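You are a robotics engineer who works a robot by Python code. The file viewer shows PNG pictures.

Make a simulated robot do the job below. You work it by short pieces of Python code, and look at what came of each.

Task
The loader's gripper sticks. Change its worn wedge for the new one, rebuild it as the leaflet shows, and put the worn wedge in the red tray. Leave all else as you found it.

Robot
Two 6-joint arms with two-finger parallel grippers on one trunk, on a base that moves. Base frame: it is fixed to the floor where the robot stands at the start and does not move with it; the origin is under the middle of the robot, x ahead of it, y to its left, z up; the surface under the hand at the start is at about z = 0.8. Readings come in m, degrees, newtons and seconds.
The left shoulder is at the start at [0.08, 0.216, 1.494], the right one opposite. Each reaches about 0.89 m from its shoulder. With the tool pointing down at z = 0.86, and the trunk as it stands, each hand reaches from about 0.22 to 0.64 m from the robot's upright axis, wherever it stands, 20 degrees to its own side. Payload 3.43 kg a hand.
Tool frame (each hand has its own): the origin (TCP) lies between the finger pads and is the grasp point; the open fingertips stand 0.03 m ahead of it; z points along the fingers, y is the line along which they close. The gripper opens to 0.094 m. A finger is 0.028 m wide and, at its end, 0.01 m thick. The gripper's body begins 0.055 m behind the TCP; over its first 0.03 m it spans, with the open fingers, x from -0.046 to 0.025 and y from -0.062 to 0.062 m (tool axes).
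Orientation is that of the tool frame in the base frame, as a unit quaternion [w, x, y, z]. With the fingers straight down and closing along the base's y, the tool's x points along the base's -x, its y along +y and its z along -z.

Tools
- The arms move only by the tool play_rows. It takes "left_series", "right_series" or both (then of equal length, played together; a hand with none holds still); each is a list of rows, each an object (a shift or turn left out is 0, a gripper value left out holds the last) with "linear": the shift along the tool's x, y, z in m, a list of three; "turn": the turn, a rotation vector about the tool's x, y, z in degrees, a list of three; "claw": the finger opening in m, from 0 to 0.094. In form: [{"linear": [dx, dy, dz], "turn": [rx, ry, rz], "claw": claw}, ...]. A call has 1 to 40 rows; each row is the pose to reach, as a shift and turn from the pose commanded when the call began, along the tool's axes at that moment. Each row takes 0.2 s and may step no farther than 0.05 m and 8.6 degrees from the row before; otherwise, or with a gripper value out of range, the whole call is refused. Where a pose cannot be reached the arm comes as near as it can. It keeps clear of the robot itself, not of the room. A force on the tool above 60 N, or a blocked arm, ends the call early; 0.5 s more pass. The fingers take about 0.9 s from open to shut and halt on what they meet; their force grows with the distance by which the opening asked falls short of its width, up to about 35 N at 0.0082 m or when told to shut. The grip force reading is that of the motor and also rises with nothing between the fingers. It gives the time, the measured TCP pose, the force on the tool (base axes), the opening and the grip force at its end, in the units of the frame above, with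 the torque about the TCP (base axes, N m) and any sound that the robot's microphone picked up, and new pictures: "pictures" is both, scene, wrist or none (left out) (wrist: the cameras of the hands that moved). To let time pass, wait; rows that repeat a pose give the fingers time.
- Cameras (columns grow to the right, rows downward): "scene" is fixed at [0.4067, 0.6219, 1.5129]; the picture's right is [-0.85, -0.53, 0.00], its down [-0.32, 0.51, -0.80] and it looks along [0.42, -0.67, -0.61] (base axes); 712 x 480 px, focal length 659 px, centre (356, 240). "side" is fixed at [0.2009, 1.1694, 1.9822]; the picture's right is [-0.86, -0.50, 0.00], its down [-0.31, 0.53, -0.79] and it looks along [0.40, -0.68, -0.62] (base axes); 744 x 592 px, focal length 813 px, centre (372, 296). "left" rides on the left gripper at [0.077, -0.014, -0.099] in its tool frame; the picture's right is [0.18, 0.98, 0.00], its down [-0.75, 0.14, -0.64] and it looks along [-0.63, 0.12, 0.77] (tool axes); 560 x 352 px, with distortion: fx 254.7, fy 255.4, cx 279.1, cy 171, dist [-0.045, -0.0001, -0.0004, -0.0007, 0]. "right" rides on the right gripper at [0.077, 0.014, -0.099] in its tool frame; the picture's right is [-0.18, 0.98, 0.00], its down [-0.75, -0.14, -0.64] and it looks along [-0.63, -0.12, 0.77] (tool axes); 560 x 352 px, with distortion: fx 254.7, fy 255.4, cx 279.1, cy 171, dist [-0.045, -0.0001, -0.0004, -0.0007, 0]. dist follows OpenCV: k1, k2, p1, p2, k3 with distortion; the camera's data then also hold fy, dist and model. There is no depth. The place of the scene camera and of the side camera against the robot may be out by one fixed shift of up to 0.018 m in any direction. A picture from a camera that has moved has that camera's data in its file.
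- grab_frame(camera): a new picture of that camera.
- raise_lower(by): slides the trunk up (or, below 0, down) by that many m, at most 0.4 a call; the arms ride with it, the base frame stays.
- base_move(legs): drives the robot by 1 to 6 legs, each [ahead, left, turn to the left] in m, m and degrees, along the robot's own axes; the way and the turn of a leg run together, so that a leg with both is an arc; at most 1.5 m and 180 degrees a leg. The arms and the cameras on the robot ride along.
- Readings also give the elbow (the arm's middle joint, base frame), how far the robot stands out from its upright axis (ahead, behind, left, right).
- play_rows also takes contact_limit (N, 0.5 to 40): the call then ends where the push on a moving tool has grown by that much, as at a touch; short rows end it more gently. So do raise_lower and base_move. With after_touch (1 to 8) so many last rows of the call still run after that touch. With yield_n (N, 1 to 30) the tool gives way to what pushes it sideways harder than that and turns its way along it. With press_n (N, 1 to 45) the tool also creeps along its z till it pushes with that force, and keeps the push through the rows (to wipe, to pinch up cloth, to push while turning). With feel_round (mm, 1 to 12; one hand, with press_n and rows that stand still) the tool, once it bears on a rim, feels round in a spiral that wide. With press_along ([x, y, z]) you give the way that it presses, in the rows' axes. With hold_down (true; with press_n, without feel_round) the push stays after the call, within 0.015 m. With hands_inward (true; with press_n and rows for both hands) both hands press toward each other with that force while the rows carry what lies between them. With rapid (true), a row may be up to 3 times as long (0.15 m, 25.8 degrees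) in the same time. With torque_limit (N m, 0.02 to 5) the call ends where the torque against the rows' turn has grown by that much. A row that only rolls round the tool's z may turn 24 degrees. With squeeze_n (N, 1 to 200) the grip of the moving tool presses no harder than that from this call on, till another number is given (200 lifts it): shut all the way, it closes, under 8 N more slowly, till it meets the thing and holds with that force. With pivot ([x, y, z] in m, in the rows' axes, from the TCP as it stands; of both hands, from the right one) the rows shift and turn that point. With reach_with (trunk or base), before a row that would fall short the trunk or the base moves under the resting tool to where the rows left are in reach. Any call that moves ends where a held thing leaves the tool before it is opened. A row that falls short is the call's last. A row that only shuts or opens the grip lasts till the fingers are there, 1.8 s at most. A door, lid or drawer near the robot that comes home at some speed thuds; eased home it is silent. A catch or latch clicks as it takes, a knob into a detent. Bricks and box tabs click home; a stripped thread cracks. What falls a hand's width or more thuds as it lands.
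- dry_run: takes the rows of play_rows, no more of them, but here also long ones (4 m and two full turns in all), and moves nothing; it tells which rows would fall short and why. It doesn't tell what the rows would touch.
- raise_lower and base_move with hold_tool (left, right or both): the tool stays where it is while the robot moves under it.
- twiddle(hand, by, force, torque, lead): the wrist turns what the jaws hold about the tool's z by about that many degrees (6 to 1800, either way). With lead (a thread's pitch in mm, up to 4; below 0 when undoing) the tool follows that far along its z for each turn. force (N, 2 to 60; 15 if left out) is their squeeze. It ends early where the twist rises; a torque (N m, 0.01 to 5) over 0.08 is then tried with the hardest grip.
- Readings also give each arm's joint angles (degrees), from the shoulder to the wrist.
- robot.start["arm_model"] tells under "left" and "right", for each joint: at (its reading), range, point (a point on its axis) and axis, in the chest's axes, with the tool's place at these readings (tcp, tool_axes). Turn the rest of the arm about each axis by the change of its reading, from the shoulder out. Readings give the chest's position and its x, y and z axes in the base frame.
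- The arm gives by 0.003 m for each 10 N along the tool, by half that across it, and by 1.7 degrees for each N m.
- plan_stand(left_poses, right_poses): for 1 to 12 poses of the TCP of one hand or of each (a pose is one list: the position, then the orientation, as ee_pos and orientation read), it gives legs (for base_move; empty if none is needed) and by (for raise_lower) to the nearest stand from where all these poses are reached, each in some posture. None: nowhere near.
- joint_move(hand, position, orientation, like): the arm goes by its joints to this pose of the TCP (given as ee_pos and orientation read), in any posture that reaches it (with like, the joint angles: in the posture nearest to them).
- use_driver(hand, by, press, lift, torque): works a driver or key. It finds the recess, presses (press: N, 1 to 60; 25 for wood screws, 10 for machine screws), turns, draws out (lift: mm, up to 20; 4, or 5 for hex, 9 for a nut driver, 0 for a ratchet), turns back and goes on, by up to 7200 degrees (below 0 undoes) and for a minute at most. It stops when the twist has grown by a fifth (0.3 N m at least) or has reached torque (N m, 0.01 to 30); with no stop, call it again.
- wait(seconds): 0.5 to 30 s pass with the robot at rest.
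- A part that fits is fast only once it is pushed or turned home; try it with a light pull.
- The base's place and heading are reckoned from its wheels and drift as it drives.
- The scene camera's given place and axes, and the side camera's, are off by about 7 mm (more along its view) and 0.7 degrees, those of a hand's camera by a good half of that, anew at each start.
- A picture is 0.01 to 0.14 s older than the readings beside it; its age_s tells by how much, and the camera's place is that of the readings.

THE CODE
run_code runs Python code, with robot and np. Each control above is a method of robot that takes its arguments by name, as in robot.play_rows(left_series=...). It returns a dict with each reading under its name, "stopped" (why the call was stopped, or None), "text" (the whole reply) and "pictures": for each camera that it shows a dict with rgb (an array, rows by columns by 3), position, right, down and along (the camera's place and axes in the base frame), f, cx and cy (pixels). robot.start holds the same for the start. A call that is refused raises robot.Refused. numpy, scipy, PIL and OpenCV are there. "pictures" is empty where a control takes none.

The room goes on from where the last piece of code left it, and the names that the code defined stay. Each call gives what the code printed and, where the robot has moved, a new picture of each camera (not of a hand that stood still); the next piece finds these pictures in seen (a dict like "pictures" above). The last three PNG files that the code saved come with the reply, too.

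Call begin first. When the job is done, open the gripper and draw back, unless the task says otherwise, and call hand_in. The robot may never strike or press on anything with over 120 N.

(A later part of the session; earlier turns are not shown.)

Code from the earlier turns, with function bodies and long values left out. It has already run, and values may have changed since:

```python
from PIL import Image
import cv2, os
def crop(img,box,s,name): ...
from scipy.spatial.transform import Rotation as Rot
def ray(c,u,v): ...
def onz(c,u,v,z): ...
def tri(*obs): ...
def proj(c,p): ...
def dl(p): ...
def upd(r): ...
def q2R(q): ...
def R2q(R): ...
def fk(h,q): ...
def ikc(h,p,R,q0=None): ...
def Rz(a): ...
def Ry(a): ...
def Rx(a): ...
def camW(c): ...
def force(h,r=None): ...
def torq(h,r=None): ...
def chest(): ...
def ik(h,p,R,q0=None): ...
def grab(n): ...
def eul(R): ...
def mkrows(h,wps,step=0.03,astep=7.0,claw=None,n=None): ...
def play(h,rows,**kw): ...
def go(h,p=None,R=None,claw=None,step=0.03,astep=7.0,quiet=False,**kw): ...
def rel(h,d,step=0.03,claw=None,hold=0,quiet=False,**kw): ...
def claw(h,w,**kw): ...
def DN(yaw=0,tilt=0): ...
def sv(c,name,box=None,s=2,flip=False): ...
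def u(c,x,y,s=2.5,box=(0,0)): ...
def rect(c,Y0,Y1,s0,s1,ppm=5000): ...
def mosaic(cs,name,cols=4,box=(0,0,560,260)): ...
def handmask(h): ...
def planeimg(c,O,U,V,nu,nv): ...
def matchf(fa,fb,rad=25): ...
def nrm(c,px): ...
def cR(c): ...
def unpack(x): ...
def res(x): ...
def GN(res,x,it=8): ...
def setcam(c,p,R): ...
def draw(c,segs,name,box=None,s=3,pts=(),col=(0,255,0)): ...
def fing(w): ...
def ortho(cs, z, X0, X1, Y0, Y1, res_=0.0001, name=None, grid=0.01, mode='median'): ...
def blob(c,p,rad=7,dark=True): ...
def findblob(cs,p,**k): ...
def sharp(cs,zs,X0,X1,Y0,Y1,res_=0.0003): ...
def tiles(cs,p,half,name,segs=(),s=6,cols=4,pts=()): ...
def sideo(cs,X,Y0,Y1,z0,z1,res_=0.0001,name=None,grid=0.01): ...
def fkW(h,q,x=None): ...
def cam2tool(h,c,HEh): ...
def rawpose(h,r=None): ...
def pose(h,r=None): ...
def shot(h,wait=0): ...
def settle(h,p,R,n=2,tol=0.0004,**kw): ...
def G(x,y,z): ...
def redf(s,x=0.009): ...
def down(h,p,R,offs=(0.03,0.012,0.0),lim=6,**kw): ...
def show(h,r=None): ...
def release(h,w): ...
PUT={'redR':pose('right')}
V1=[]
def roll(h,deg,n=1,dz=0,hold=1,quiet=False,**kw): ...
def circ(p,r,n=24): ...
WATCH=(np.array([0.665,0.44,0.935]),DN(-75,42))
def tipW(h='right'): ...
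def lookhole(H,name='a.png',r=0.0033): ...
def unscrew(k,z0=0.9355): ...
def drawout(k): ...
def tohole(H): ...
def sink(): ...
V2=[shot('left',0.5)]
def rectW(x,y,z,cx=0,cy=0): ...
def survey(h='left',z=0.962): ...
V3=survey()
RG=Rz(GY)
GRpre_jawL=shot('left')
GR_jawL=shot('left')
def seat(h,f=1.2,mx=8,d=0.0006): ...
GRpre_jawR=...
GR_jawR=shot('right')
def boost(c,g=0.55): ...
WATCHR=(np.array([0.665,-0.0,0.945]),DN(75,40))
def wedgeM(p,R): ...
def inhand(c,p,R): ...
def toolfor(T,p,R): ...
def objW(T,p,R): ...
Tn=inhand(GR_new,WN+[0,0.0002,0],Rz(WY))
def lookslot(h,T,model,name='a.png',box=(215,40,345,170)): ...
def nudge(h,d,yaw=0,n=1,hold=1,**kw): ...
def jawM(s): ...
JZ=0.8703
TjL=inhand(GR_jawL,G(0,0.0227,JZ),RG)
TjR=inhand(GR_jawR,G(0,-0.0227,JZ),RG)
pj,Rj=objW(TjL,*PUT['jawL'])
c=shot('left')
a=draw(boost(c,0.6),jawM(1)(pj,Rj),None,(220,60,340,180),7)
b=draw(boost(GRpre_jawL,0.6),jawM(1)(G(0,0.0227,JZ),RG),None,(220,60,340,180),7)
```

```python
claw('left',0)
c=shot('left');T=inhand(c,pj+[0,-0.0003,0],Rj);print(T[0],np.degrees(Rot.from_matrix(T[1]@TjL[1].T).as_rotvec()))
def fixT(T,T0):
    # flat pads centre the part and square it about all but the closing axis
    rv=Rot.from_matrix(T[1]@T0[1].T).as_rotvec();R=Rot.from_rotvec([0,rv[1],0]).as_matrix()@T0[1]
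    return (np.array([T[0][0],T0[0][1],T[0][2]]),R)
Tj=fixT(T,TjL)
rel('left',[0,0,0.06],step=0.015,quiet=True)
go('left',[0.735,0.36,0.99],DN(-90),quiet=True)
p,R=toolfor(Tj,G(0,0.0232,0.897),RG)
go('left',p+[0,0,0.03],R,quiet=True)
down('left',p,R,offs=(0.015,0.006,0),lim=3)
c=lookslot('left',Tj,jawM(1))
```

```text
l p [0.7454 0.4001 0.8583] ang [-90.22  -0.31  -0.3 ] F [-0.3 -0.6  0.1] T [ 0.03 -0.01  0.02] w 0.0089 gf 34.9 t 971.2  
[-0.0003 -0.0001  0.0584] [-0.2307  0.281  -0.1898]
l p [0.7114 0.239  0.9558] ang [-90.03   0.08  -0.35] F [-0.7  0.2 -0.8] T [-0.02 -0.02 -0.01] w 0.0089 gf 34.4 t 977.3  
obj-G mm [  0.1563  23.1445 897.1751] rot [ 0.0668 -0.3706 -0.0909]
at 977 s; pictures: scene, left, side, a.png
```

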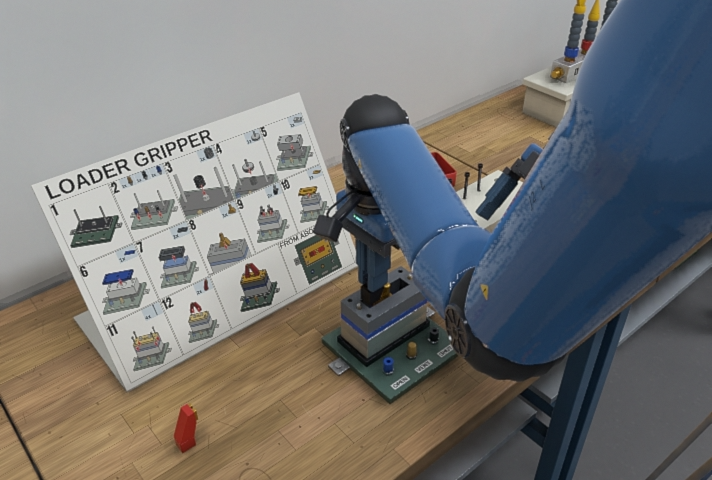

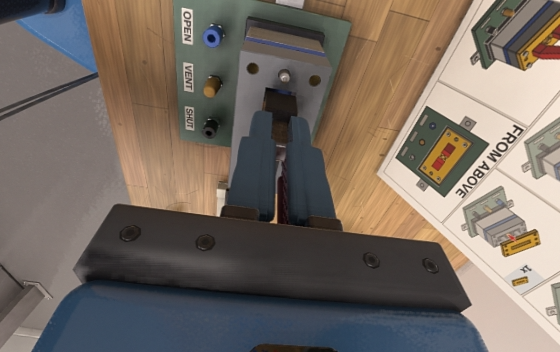

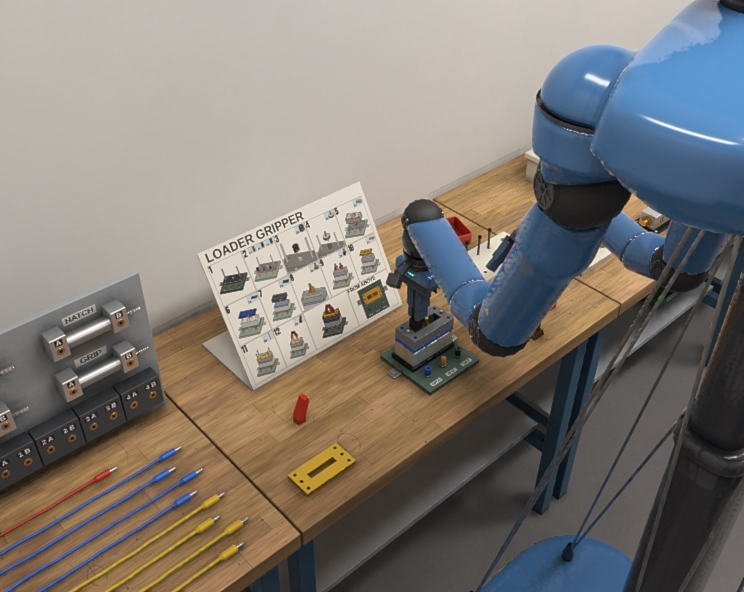

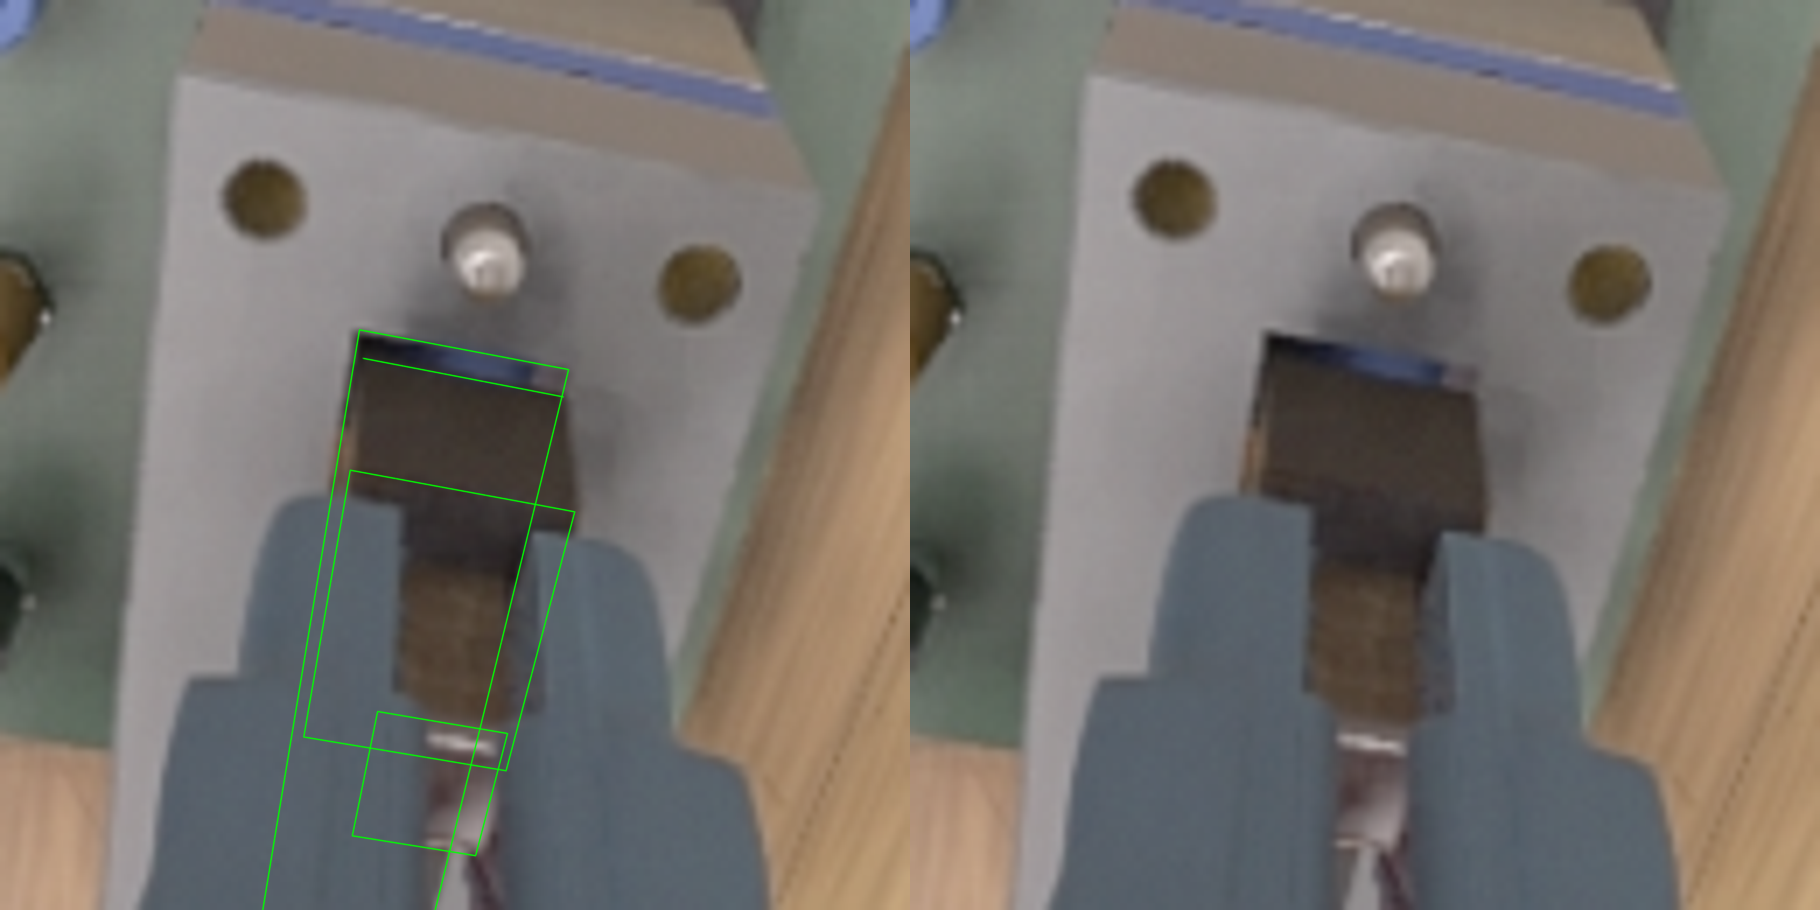

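```python
def objz(h,T): return objW(T,*pose(h))[0][2]
def insert(h,T,zrim,shifts,first=(0,0),lim=2.5):
    r=rel(h,[first[0],first[1],-0.008],step=0.001,contact_limit=lim)
    for s in shifts:
        if objz(h,T)<zrim-0.002: return True
        nudge(h,[s[0],s[1],-0.0005],0,hold=1)
        r=rel(h,[0,0,-0.005],step=0.001,contact_limit=lim)
    return objz(h,T)<zrim-0.002
ok=insert('left',Tj,0.894,[],first=(-0.0005,0))
c=lookslot('left',Tj,jawM(1));print(ok)
```

```text
l p [0.7109 0.239  0.9479] ang [-90.06   0.17  -0.4 ] F [-0.5 -0.2 -1.7] T [-0.    0.01  0.01] w 0.0089 gf 35.0 t 979.5  
obj-G mm [ -0.2244  23.2525 889.1872] rot [ 0.0044 -0.4201 -0.0782]
True
at 980 s; pictures: scene, left, side, a.png
```

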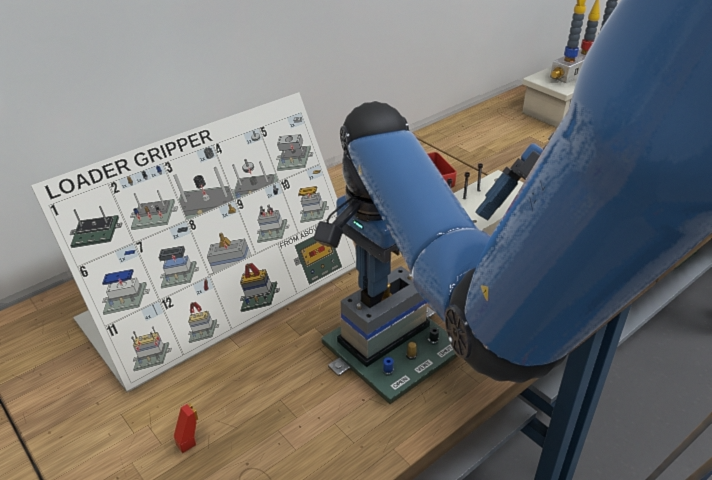

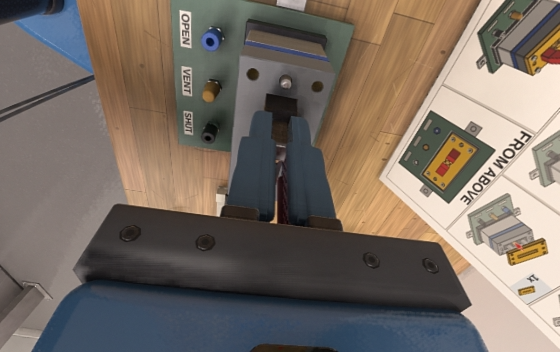

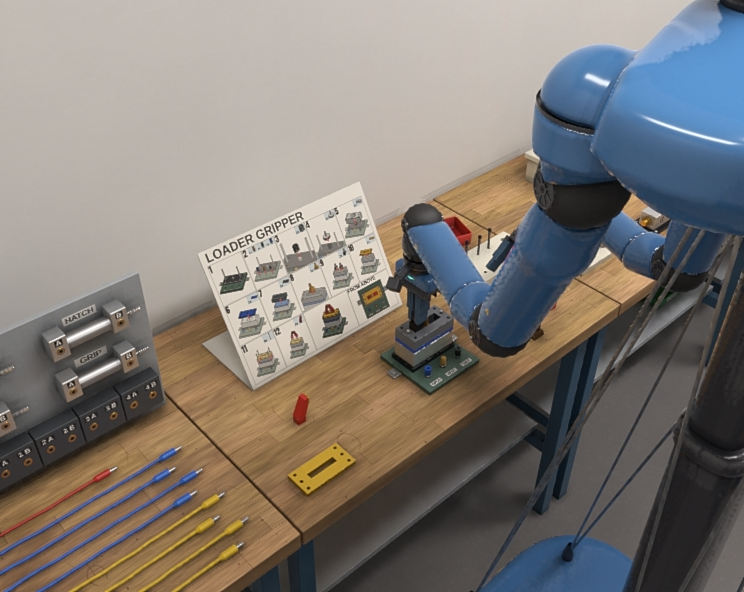

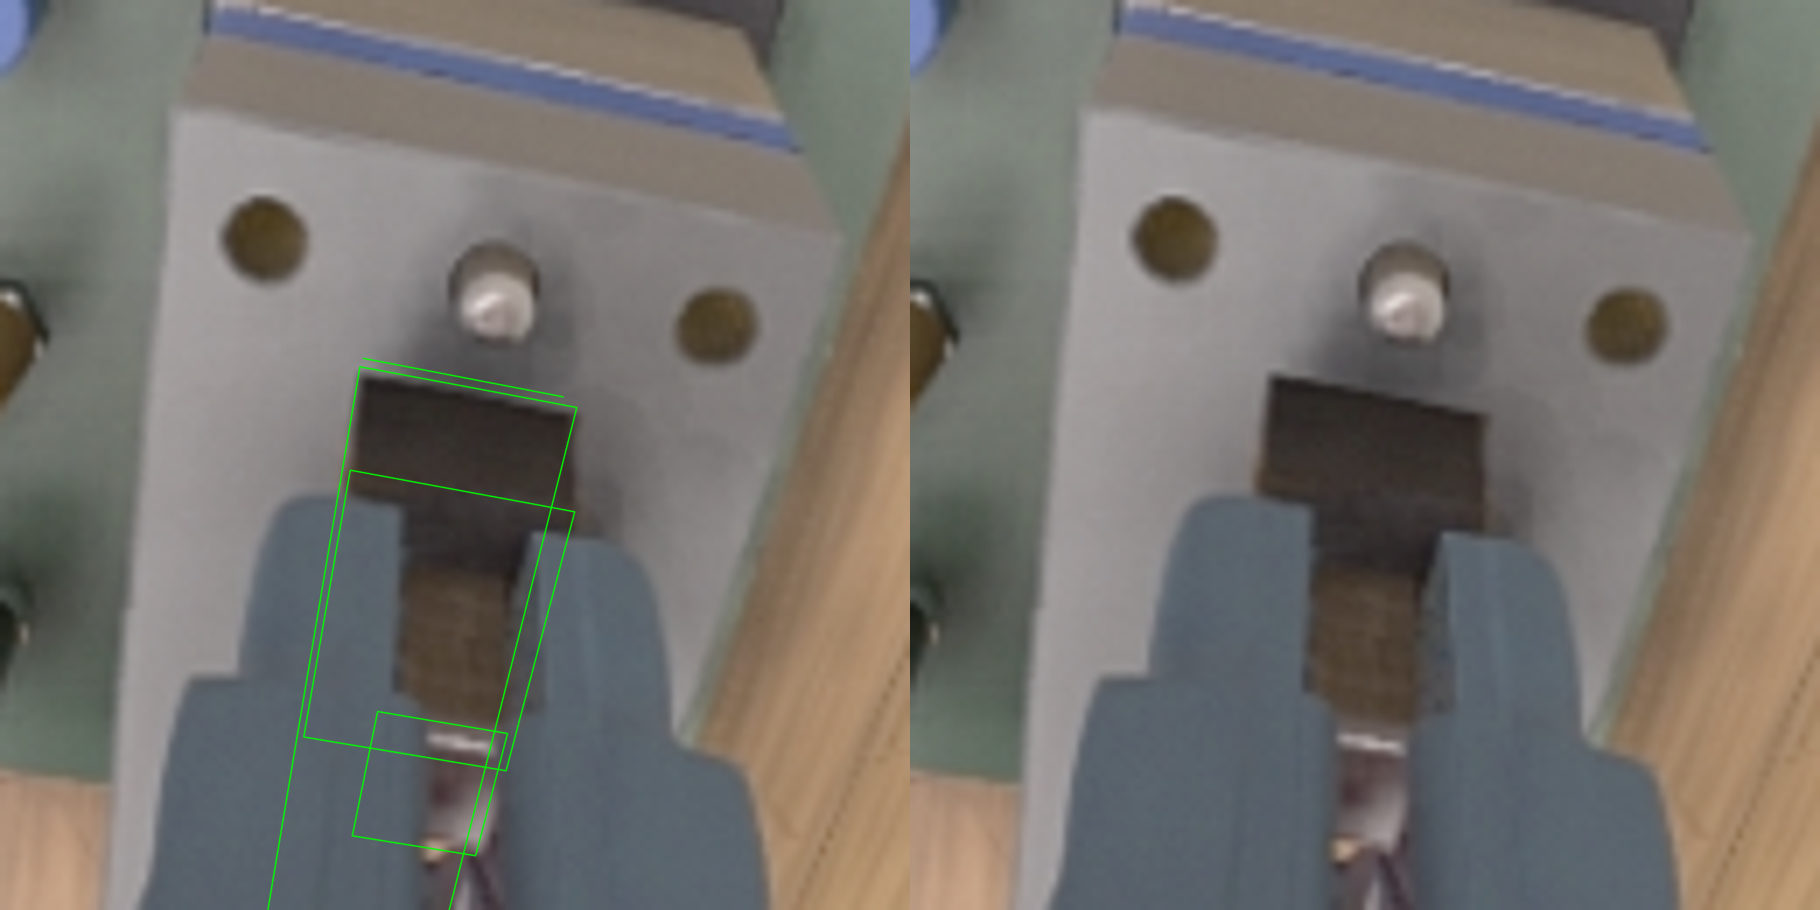

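```python
r=rel('left',[0,-0.0006,-0.023],step=0.001,contact_limit=3)
c=lookslot('left',Tj,jawM(1))
if objz('left',Tj)<0.8715:
    seat('left',f=2)
    release('left',0.025)
    c=shot('left');draw(boost(c,0.6),jawM(1)(G(0,0.0227,JZ),RG)+[rectW(0.01,0.038,0.894)],'a.png',(220,60,340,180),7)
    rel('left',[0,0,0.04],step=0.01,quiet=True)
```

```text
l p [0.7109 0.2379 0.9284] ang [-90.01   0.17  -0.4 ] F [ 0.9 -0.1 -2.4] T [-0.01 -0.    0.  ] w 0.0089 gf 35.0 t 984.5 TOUCH in row 23  
obj-G mm [ -0.3431  22.2204 870.0046] rot [ 0.0317 -0.4409 -0.0748]
  z 0.9282 Fz 0.5  z 0.9282 Fz 0.2  z 0.9278 Fz 2.9
l p [0.7119 0.2376 0.9283] ang [-90.01   0.14  -0.37] F [ 1.1 -0.8  0.4] T [-0.   -0.02  0.01] w 0.0255 gf 0.1 t 989.2
at 990 s; pictures: scene, left, side, a.png
```

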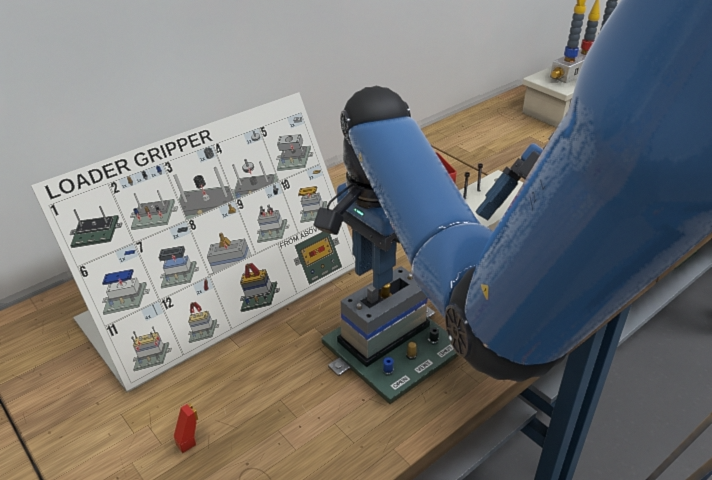

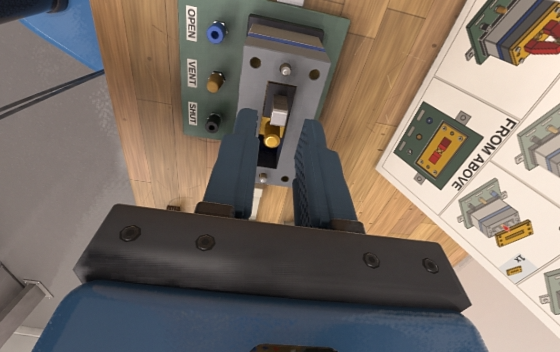

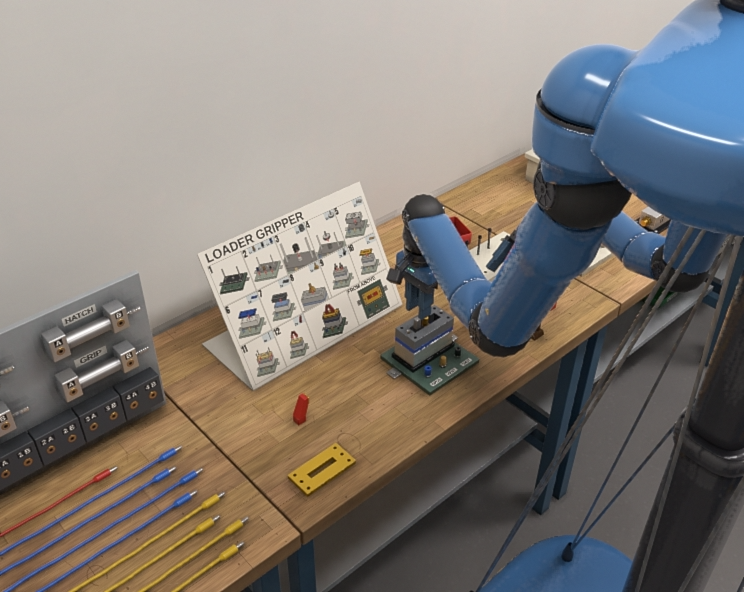

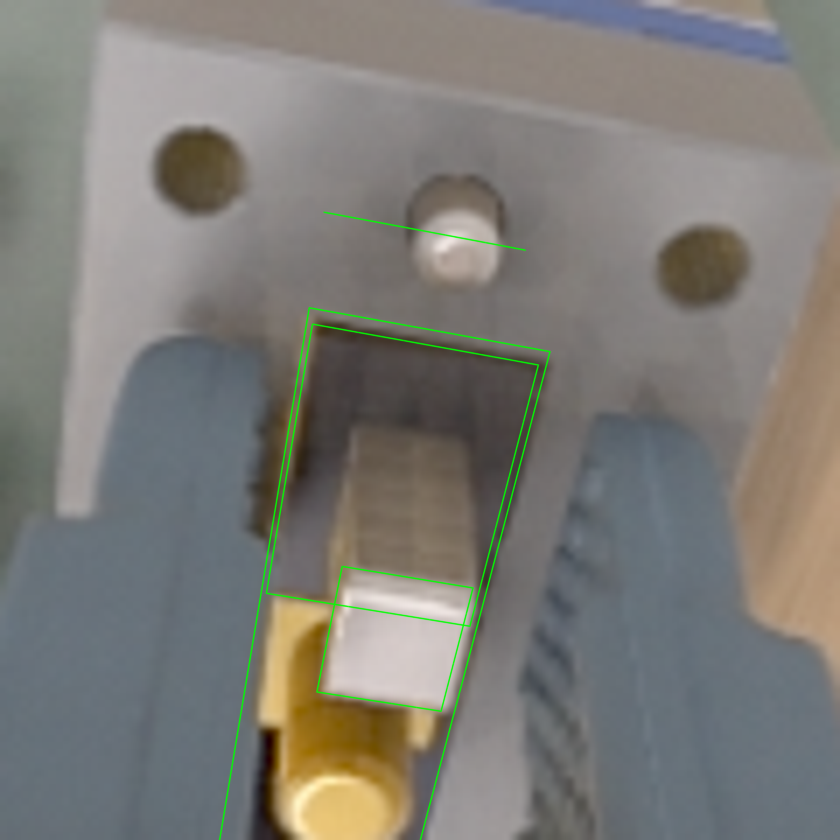

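```python
go('left',[0.69,0.40,0.985],DN(-85,10),claw=0.094,quiet=True)
go('left',*WATCH,quiet=True)
pj,Rj=objW(TjR,*PUT['jawR']);print(pj)
go('right',[0.69,-0.05,0.96],DN(85,10),claw=0.026,quiet=True)
go('right',PUT['jawR'][0]+[0,0,0.045],PUT['jawR'][1],quiet=True)
down('right',PUT['jawR'][0]+[0,0,0.0003],PUT['jawR'][1],offs=(0.022,0.009,0))
c=shot('right');a=draw(boost(c,0.6),jawM(-1)(pj,Rj),None,(230,50,350,170),7)
b=draw(boost(GRpre_jawR,0.6),jawM(-1)(G(0,-0.0227,JZ),RG),None,(230,50,350,170),7);Image.fromarray(np.hstack([a,b])).save('b.png')
```

```text
[ 0.7087 -0.0684  0.8001]
r p [ 0.7096 -0.0697  0.8587] ang [90.07 -0.08  0.02] F [ 0.1 -0.5 -0.3] T [ 0.    0.03 -0.02] w 0.0256 gf 0.0 t 999.5
at 1000 s; pictures: scene, right, left, side, b.png
```

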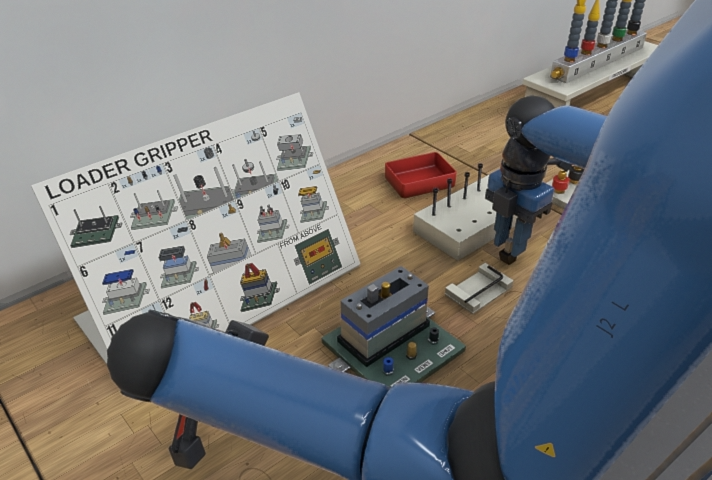

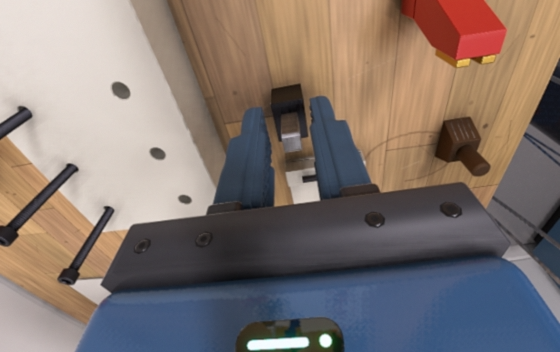

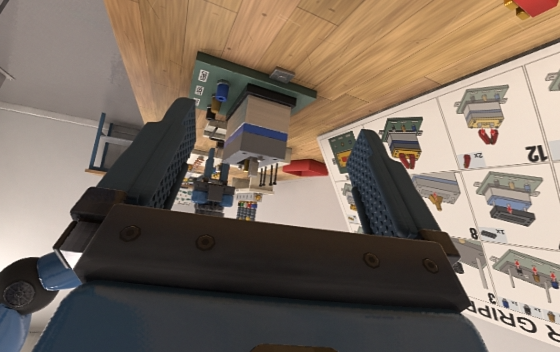

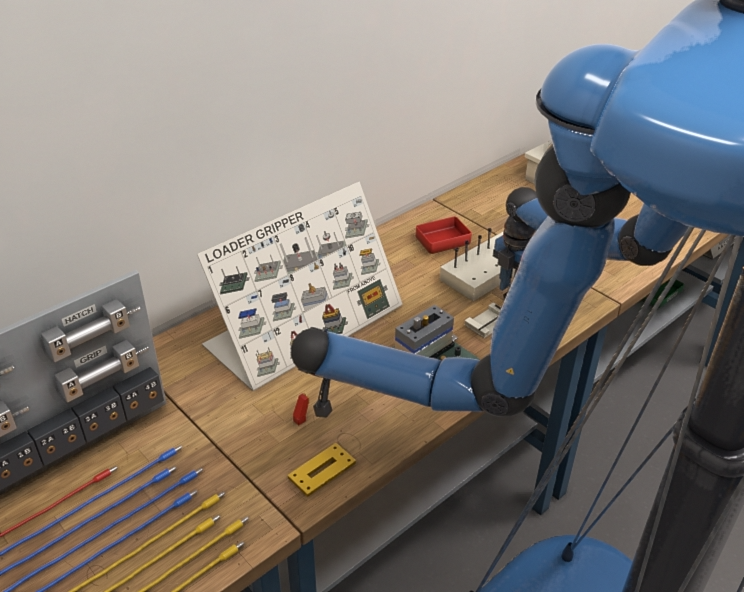

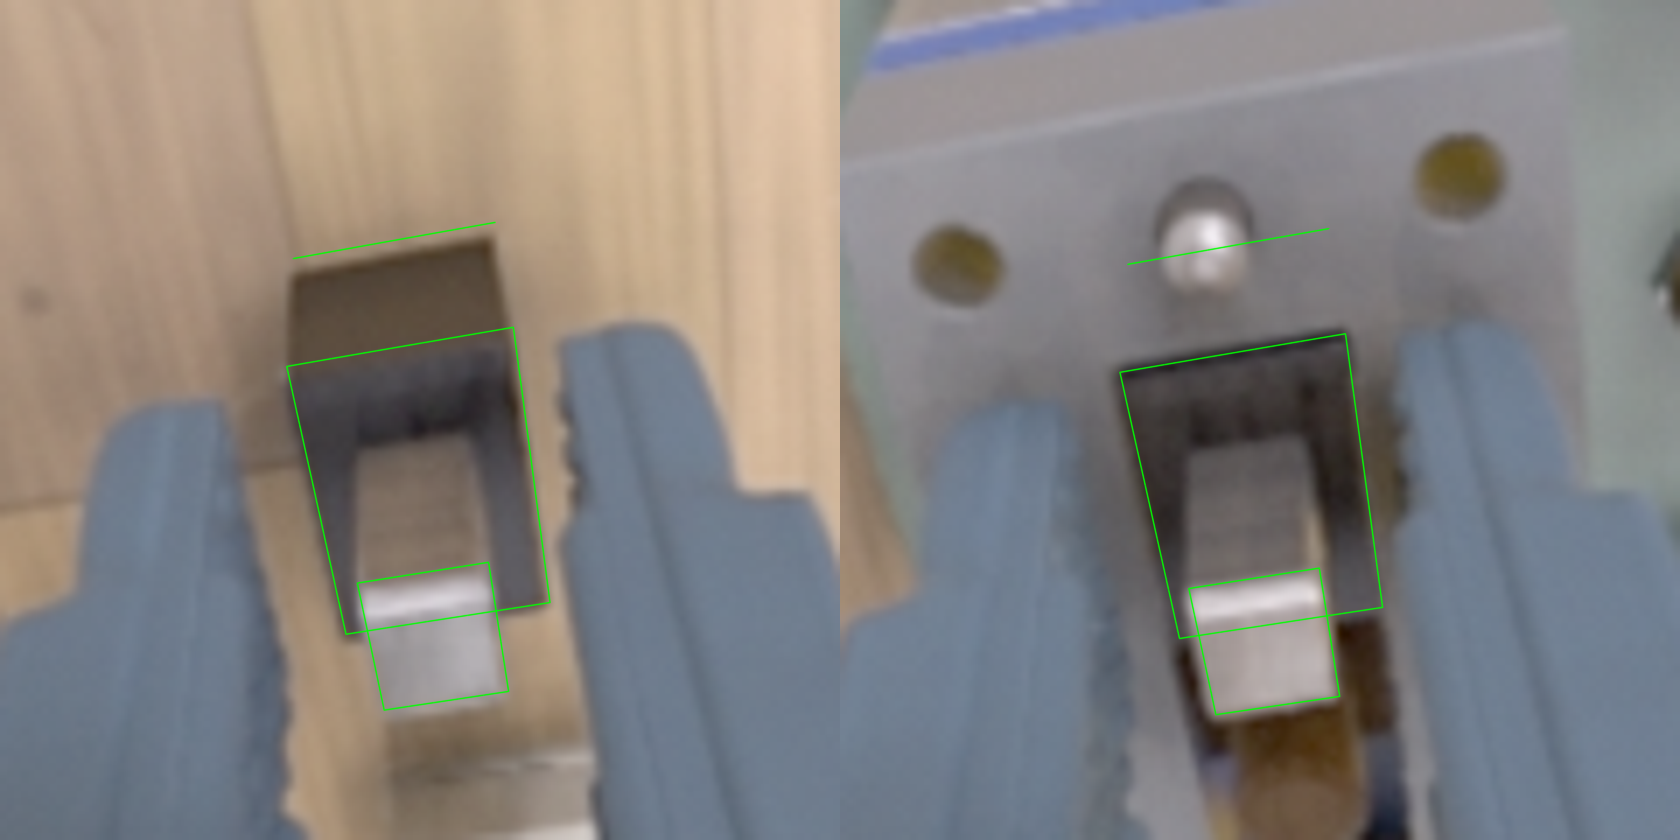

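```python
claw('right',0)
c=shot('right');T=inhand(c,pj,Rj);print(T[0],np.degrees(Rot.from_matrix(T[1]@TjR[1].T).as_rotvec()))
Tj=fixT(T,TjR)
rel('right',[0,0,0.06],step=0.015,quiet=True)
go('right',[0.71,0.06,0.99],DN(90),quiet=True)
p,R=toolfor(Tj,G(0,-0.0232,0.897),RG)
go('right',p+[0,0,0.03],R,quiet=True)
down('right',p,R,offs=(0.015,0.006,0),lim=3)
c=lookslot('right',Tj,jawM(-1),box=(225,30,355,160))
```

```text
r p [ 0.7103 -0.0698  0.8587] ang [90.07 -0.01  0.02] F [-0.1 -0.4 -0.5] T [ 0.01  0.04 -0.04] w 0.0091 gf 34.8 t 1000.5  
[-0.0013  0.0016  0.0586] [ 0.0148  0.0736 -0.0347]
r p [0.7106 0.1896 0.9555] ang [89.64  0.01  0.55] F [ 0.   0.  -0.6] T [0.   0.02 0.  ] w 0.0091 gf 35.1 t 1007.1  
obj-G mm [ -0.5052 -23.4755 897.0533] rot [ 0.4673  0.231  -0.1143]
at 1007 s; pictures: scene, right, side, a.png
```

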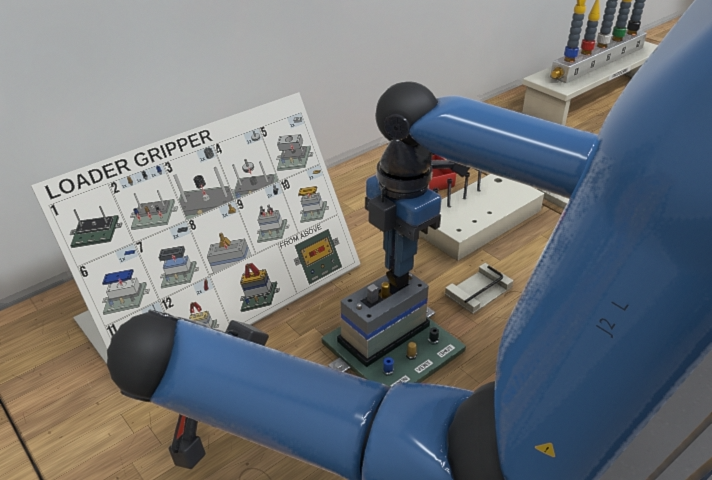

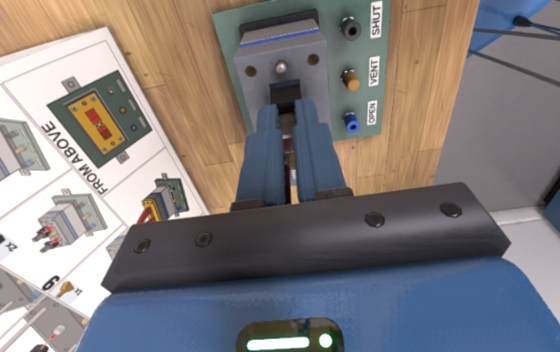

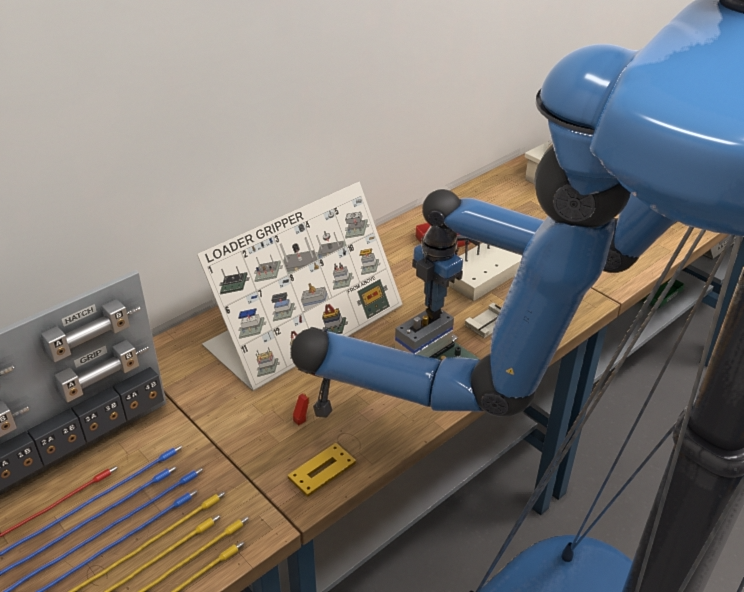

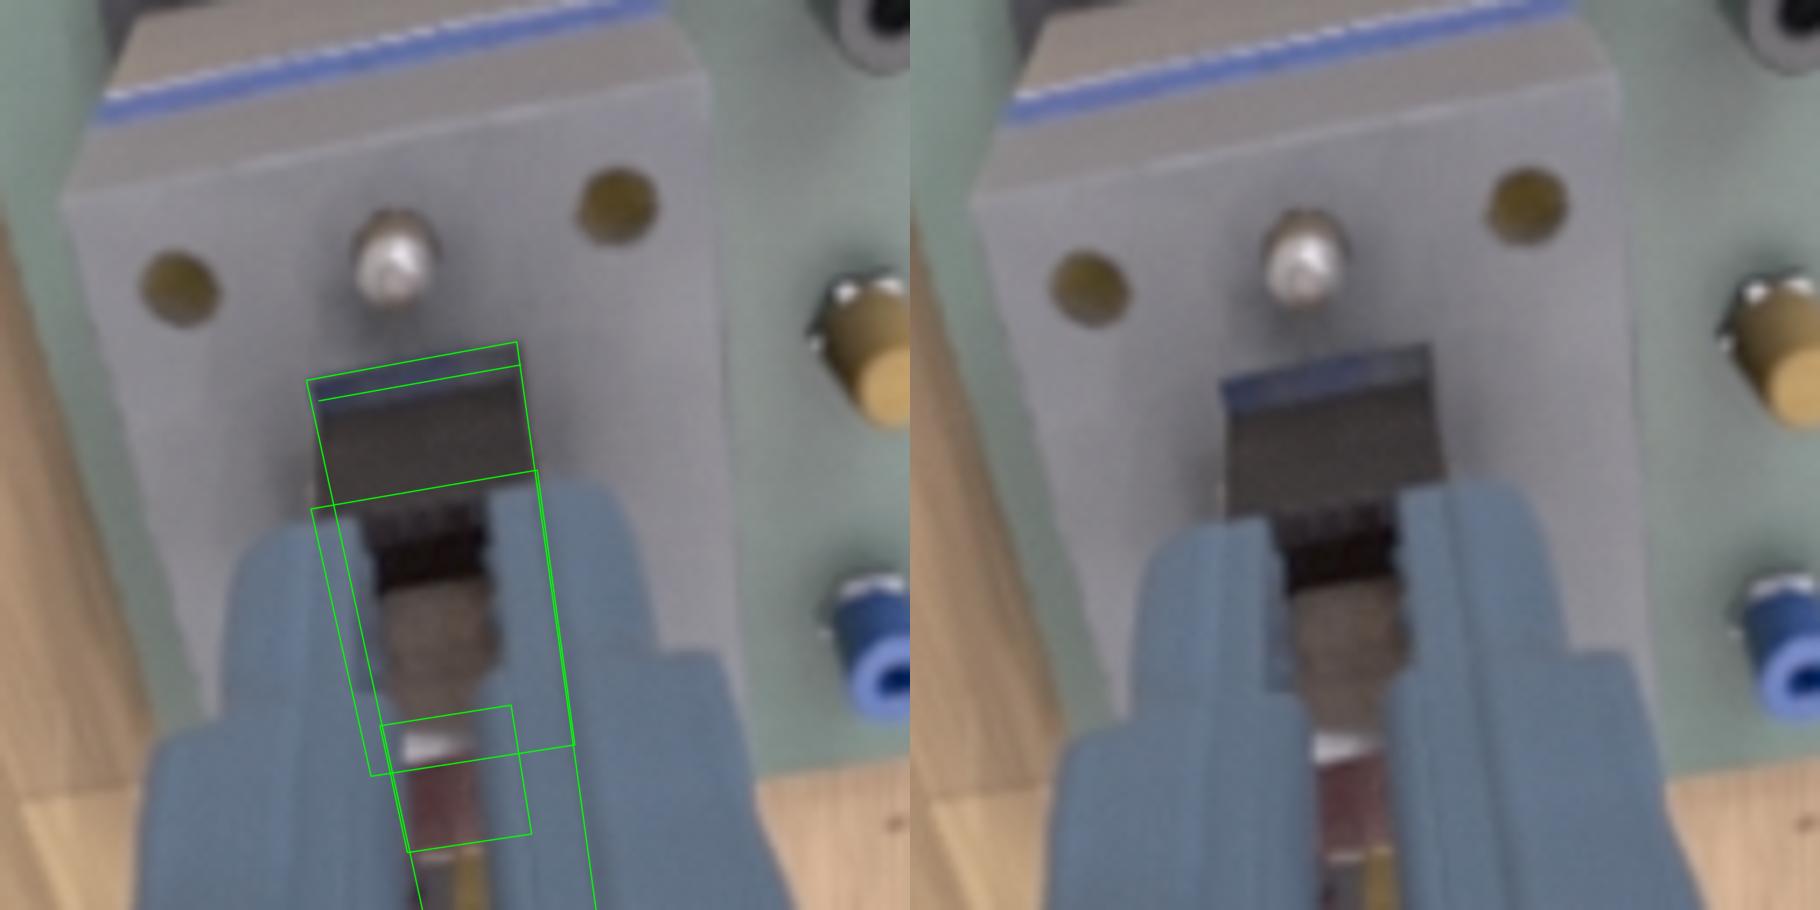

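```python
ok=insert('right',Tj,0.894,[(0.0004,0),(-0.0008,0)],first=(0.0002,0))
if ok:
    r=rel('right',[0,0.0004,-0.024],step=0.001,contact_limit=3)
c=lookslot('right',Tj,jawM(-1),box=(225,30,355,160))
if objz('right',Tj)<0.8715:
    seat('right',f=2)
    release('right',0.025)
    c=shot('right');draw(boost(c,0.6),jawM(-1)(G(0,-0.0227,JZ),RG)+[rectW(0.01,0.038,0.894)],'a.png',(230,50,350,170),7)
    rel('right',[0,0,0.035],step=0.01,quiet=True)
```

```text
r p [0.7107 0.1899 0.9475] ang [89.64  0.1   0.56] F [ 0.6 -0.5 -0.7] T [-0.02  0.    0.  ] w 0.0091 gf 34.8 t 1009.4  
r p [0.7108 0.1895 0.9282] ang [89.62  0.04  0.53] F [0.  0.6 0.2] T [-0.05 -0.01  0.  ] w 0.0091 gf 35.5 t 1014.3 TOUCH in row 22  
obj-G mm [  0.3466 -23.8487 869.7266] rot [ 0.4599  0.142  -0.164 ]
  z 0.9286 Fz 0.8  z 0.9283 Fz 3.4
r p [0.7119 0.19   0.9285] ang [89.62  0.08  0.53] F [ 0.9 -0.2  0. ] T [-0.01  0.01 -0.03] w 0.0254 gf 0.0 t 1018.1
at 1019 s; pictures: scene, right, side, a.png
```

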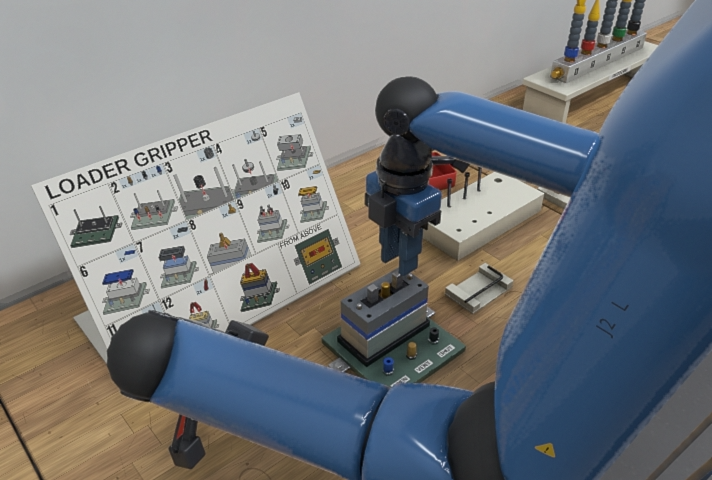

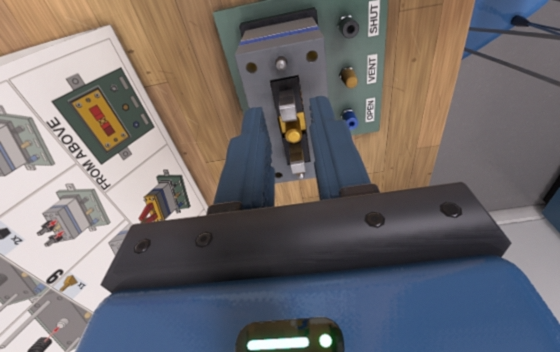

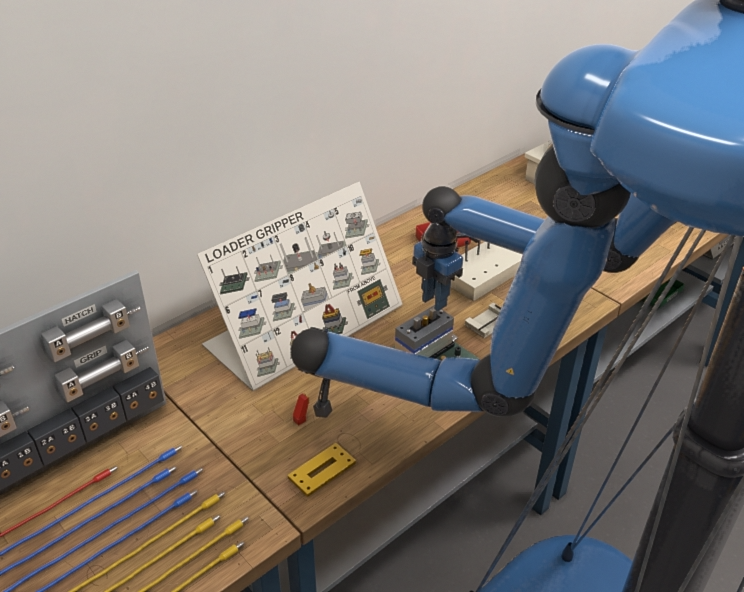

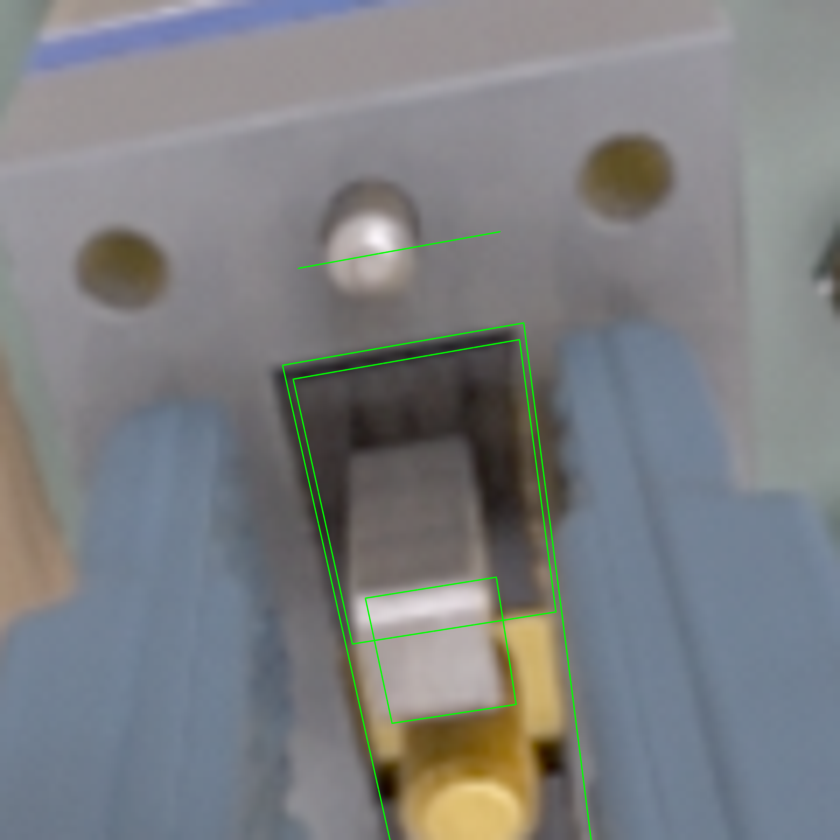

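```python
go('right',[0.70,0.07,0.985],DN(85,10),claw=0.094,quiet=True)
go('right',*WATCHR,quiet=True)
go('left',[0.69,0.38,0.985],DN(-90,0),quiet=True)
V7=survey()
a=ortho(V7,0.9165,0.698,0.725,0.18,0.25,0.00005,name='a.png',grid=0.005)
b=ortho(V3,0.9165,0.698,0.725,0.18,0.25,0.00005,name='c0.png',grid=0.005)
d=ortho(V1+V2,0.904,0.698,0.725,0.18,0.25,0.00005,name='c1.png',grid=0.005)
Image.fromarray(np.vstack([np.array(Image.open(n)) for n in ('a.png','c0.png','c1.png')])).save('a.png');os.remove('c0.png');os.remove('c1.png')
ortho(V7,0.894,0.675,0.75,0.15,0.28,name='b.png');
```

```text
at 1038 s; pictures: scene, right, left, side, a.png, b.png
```

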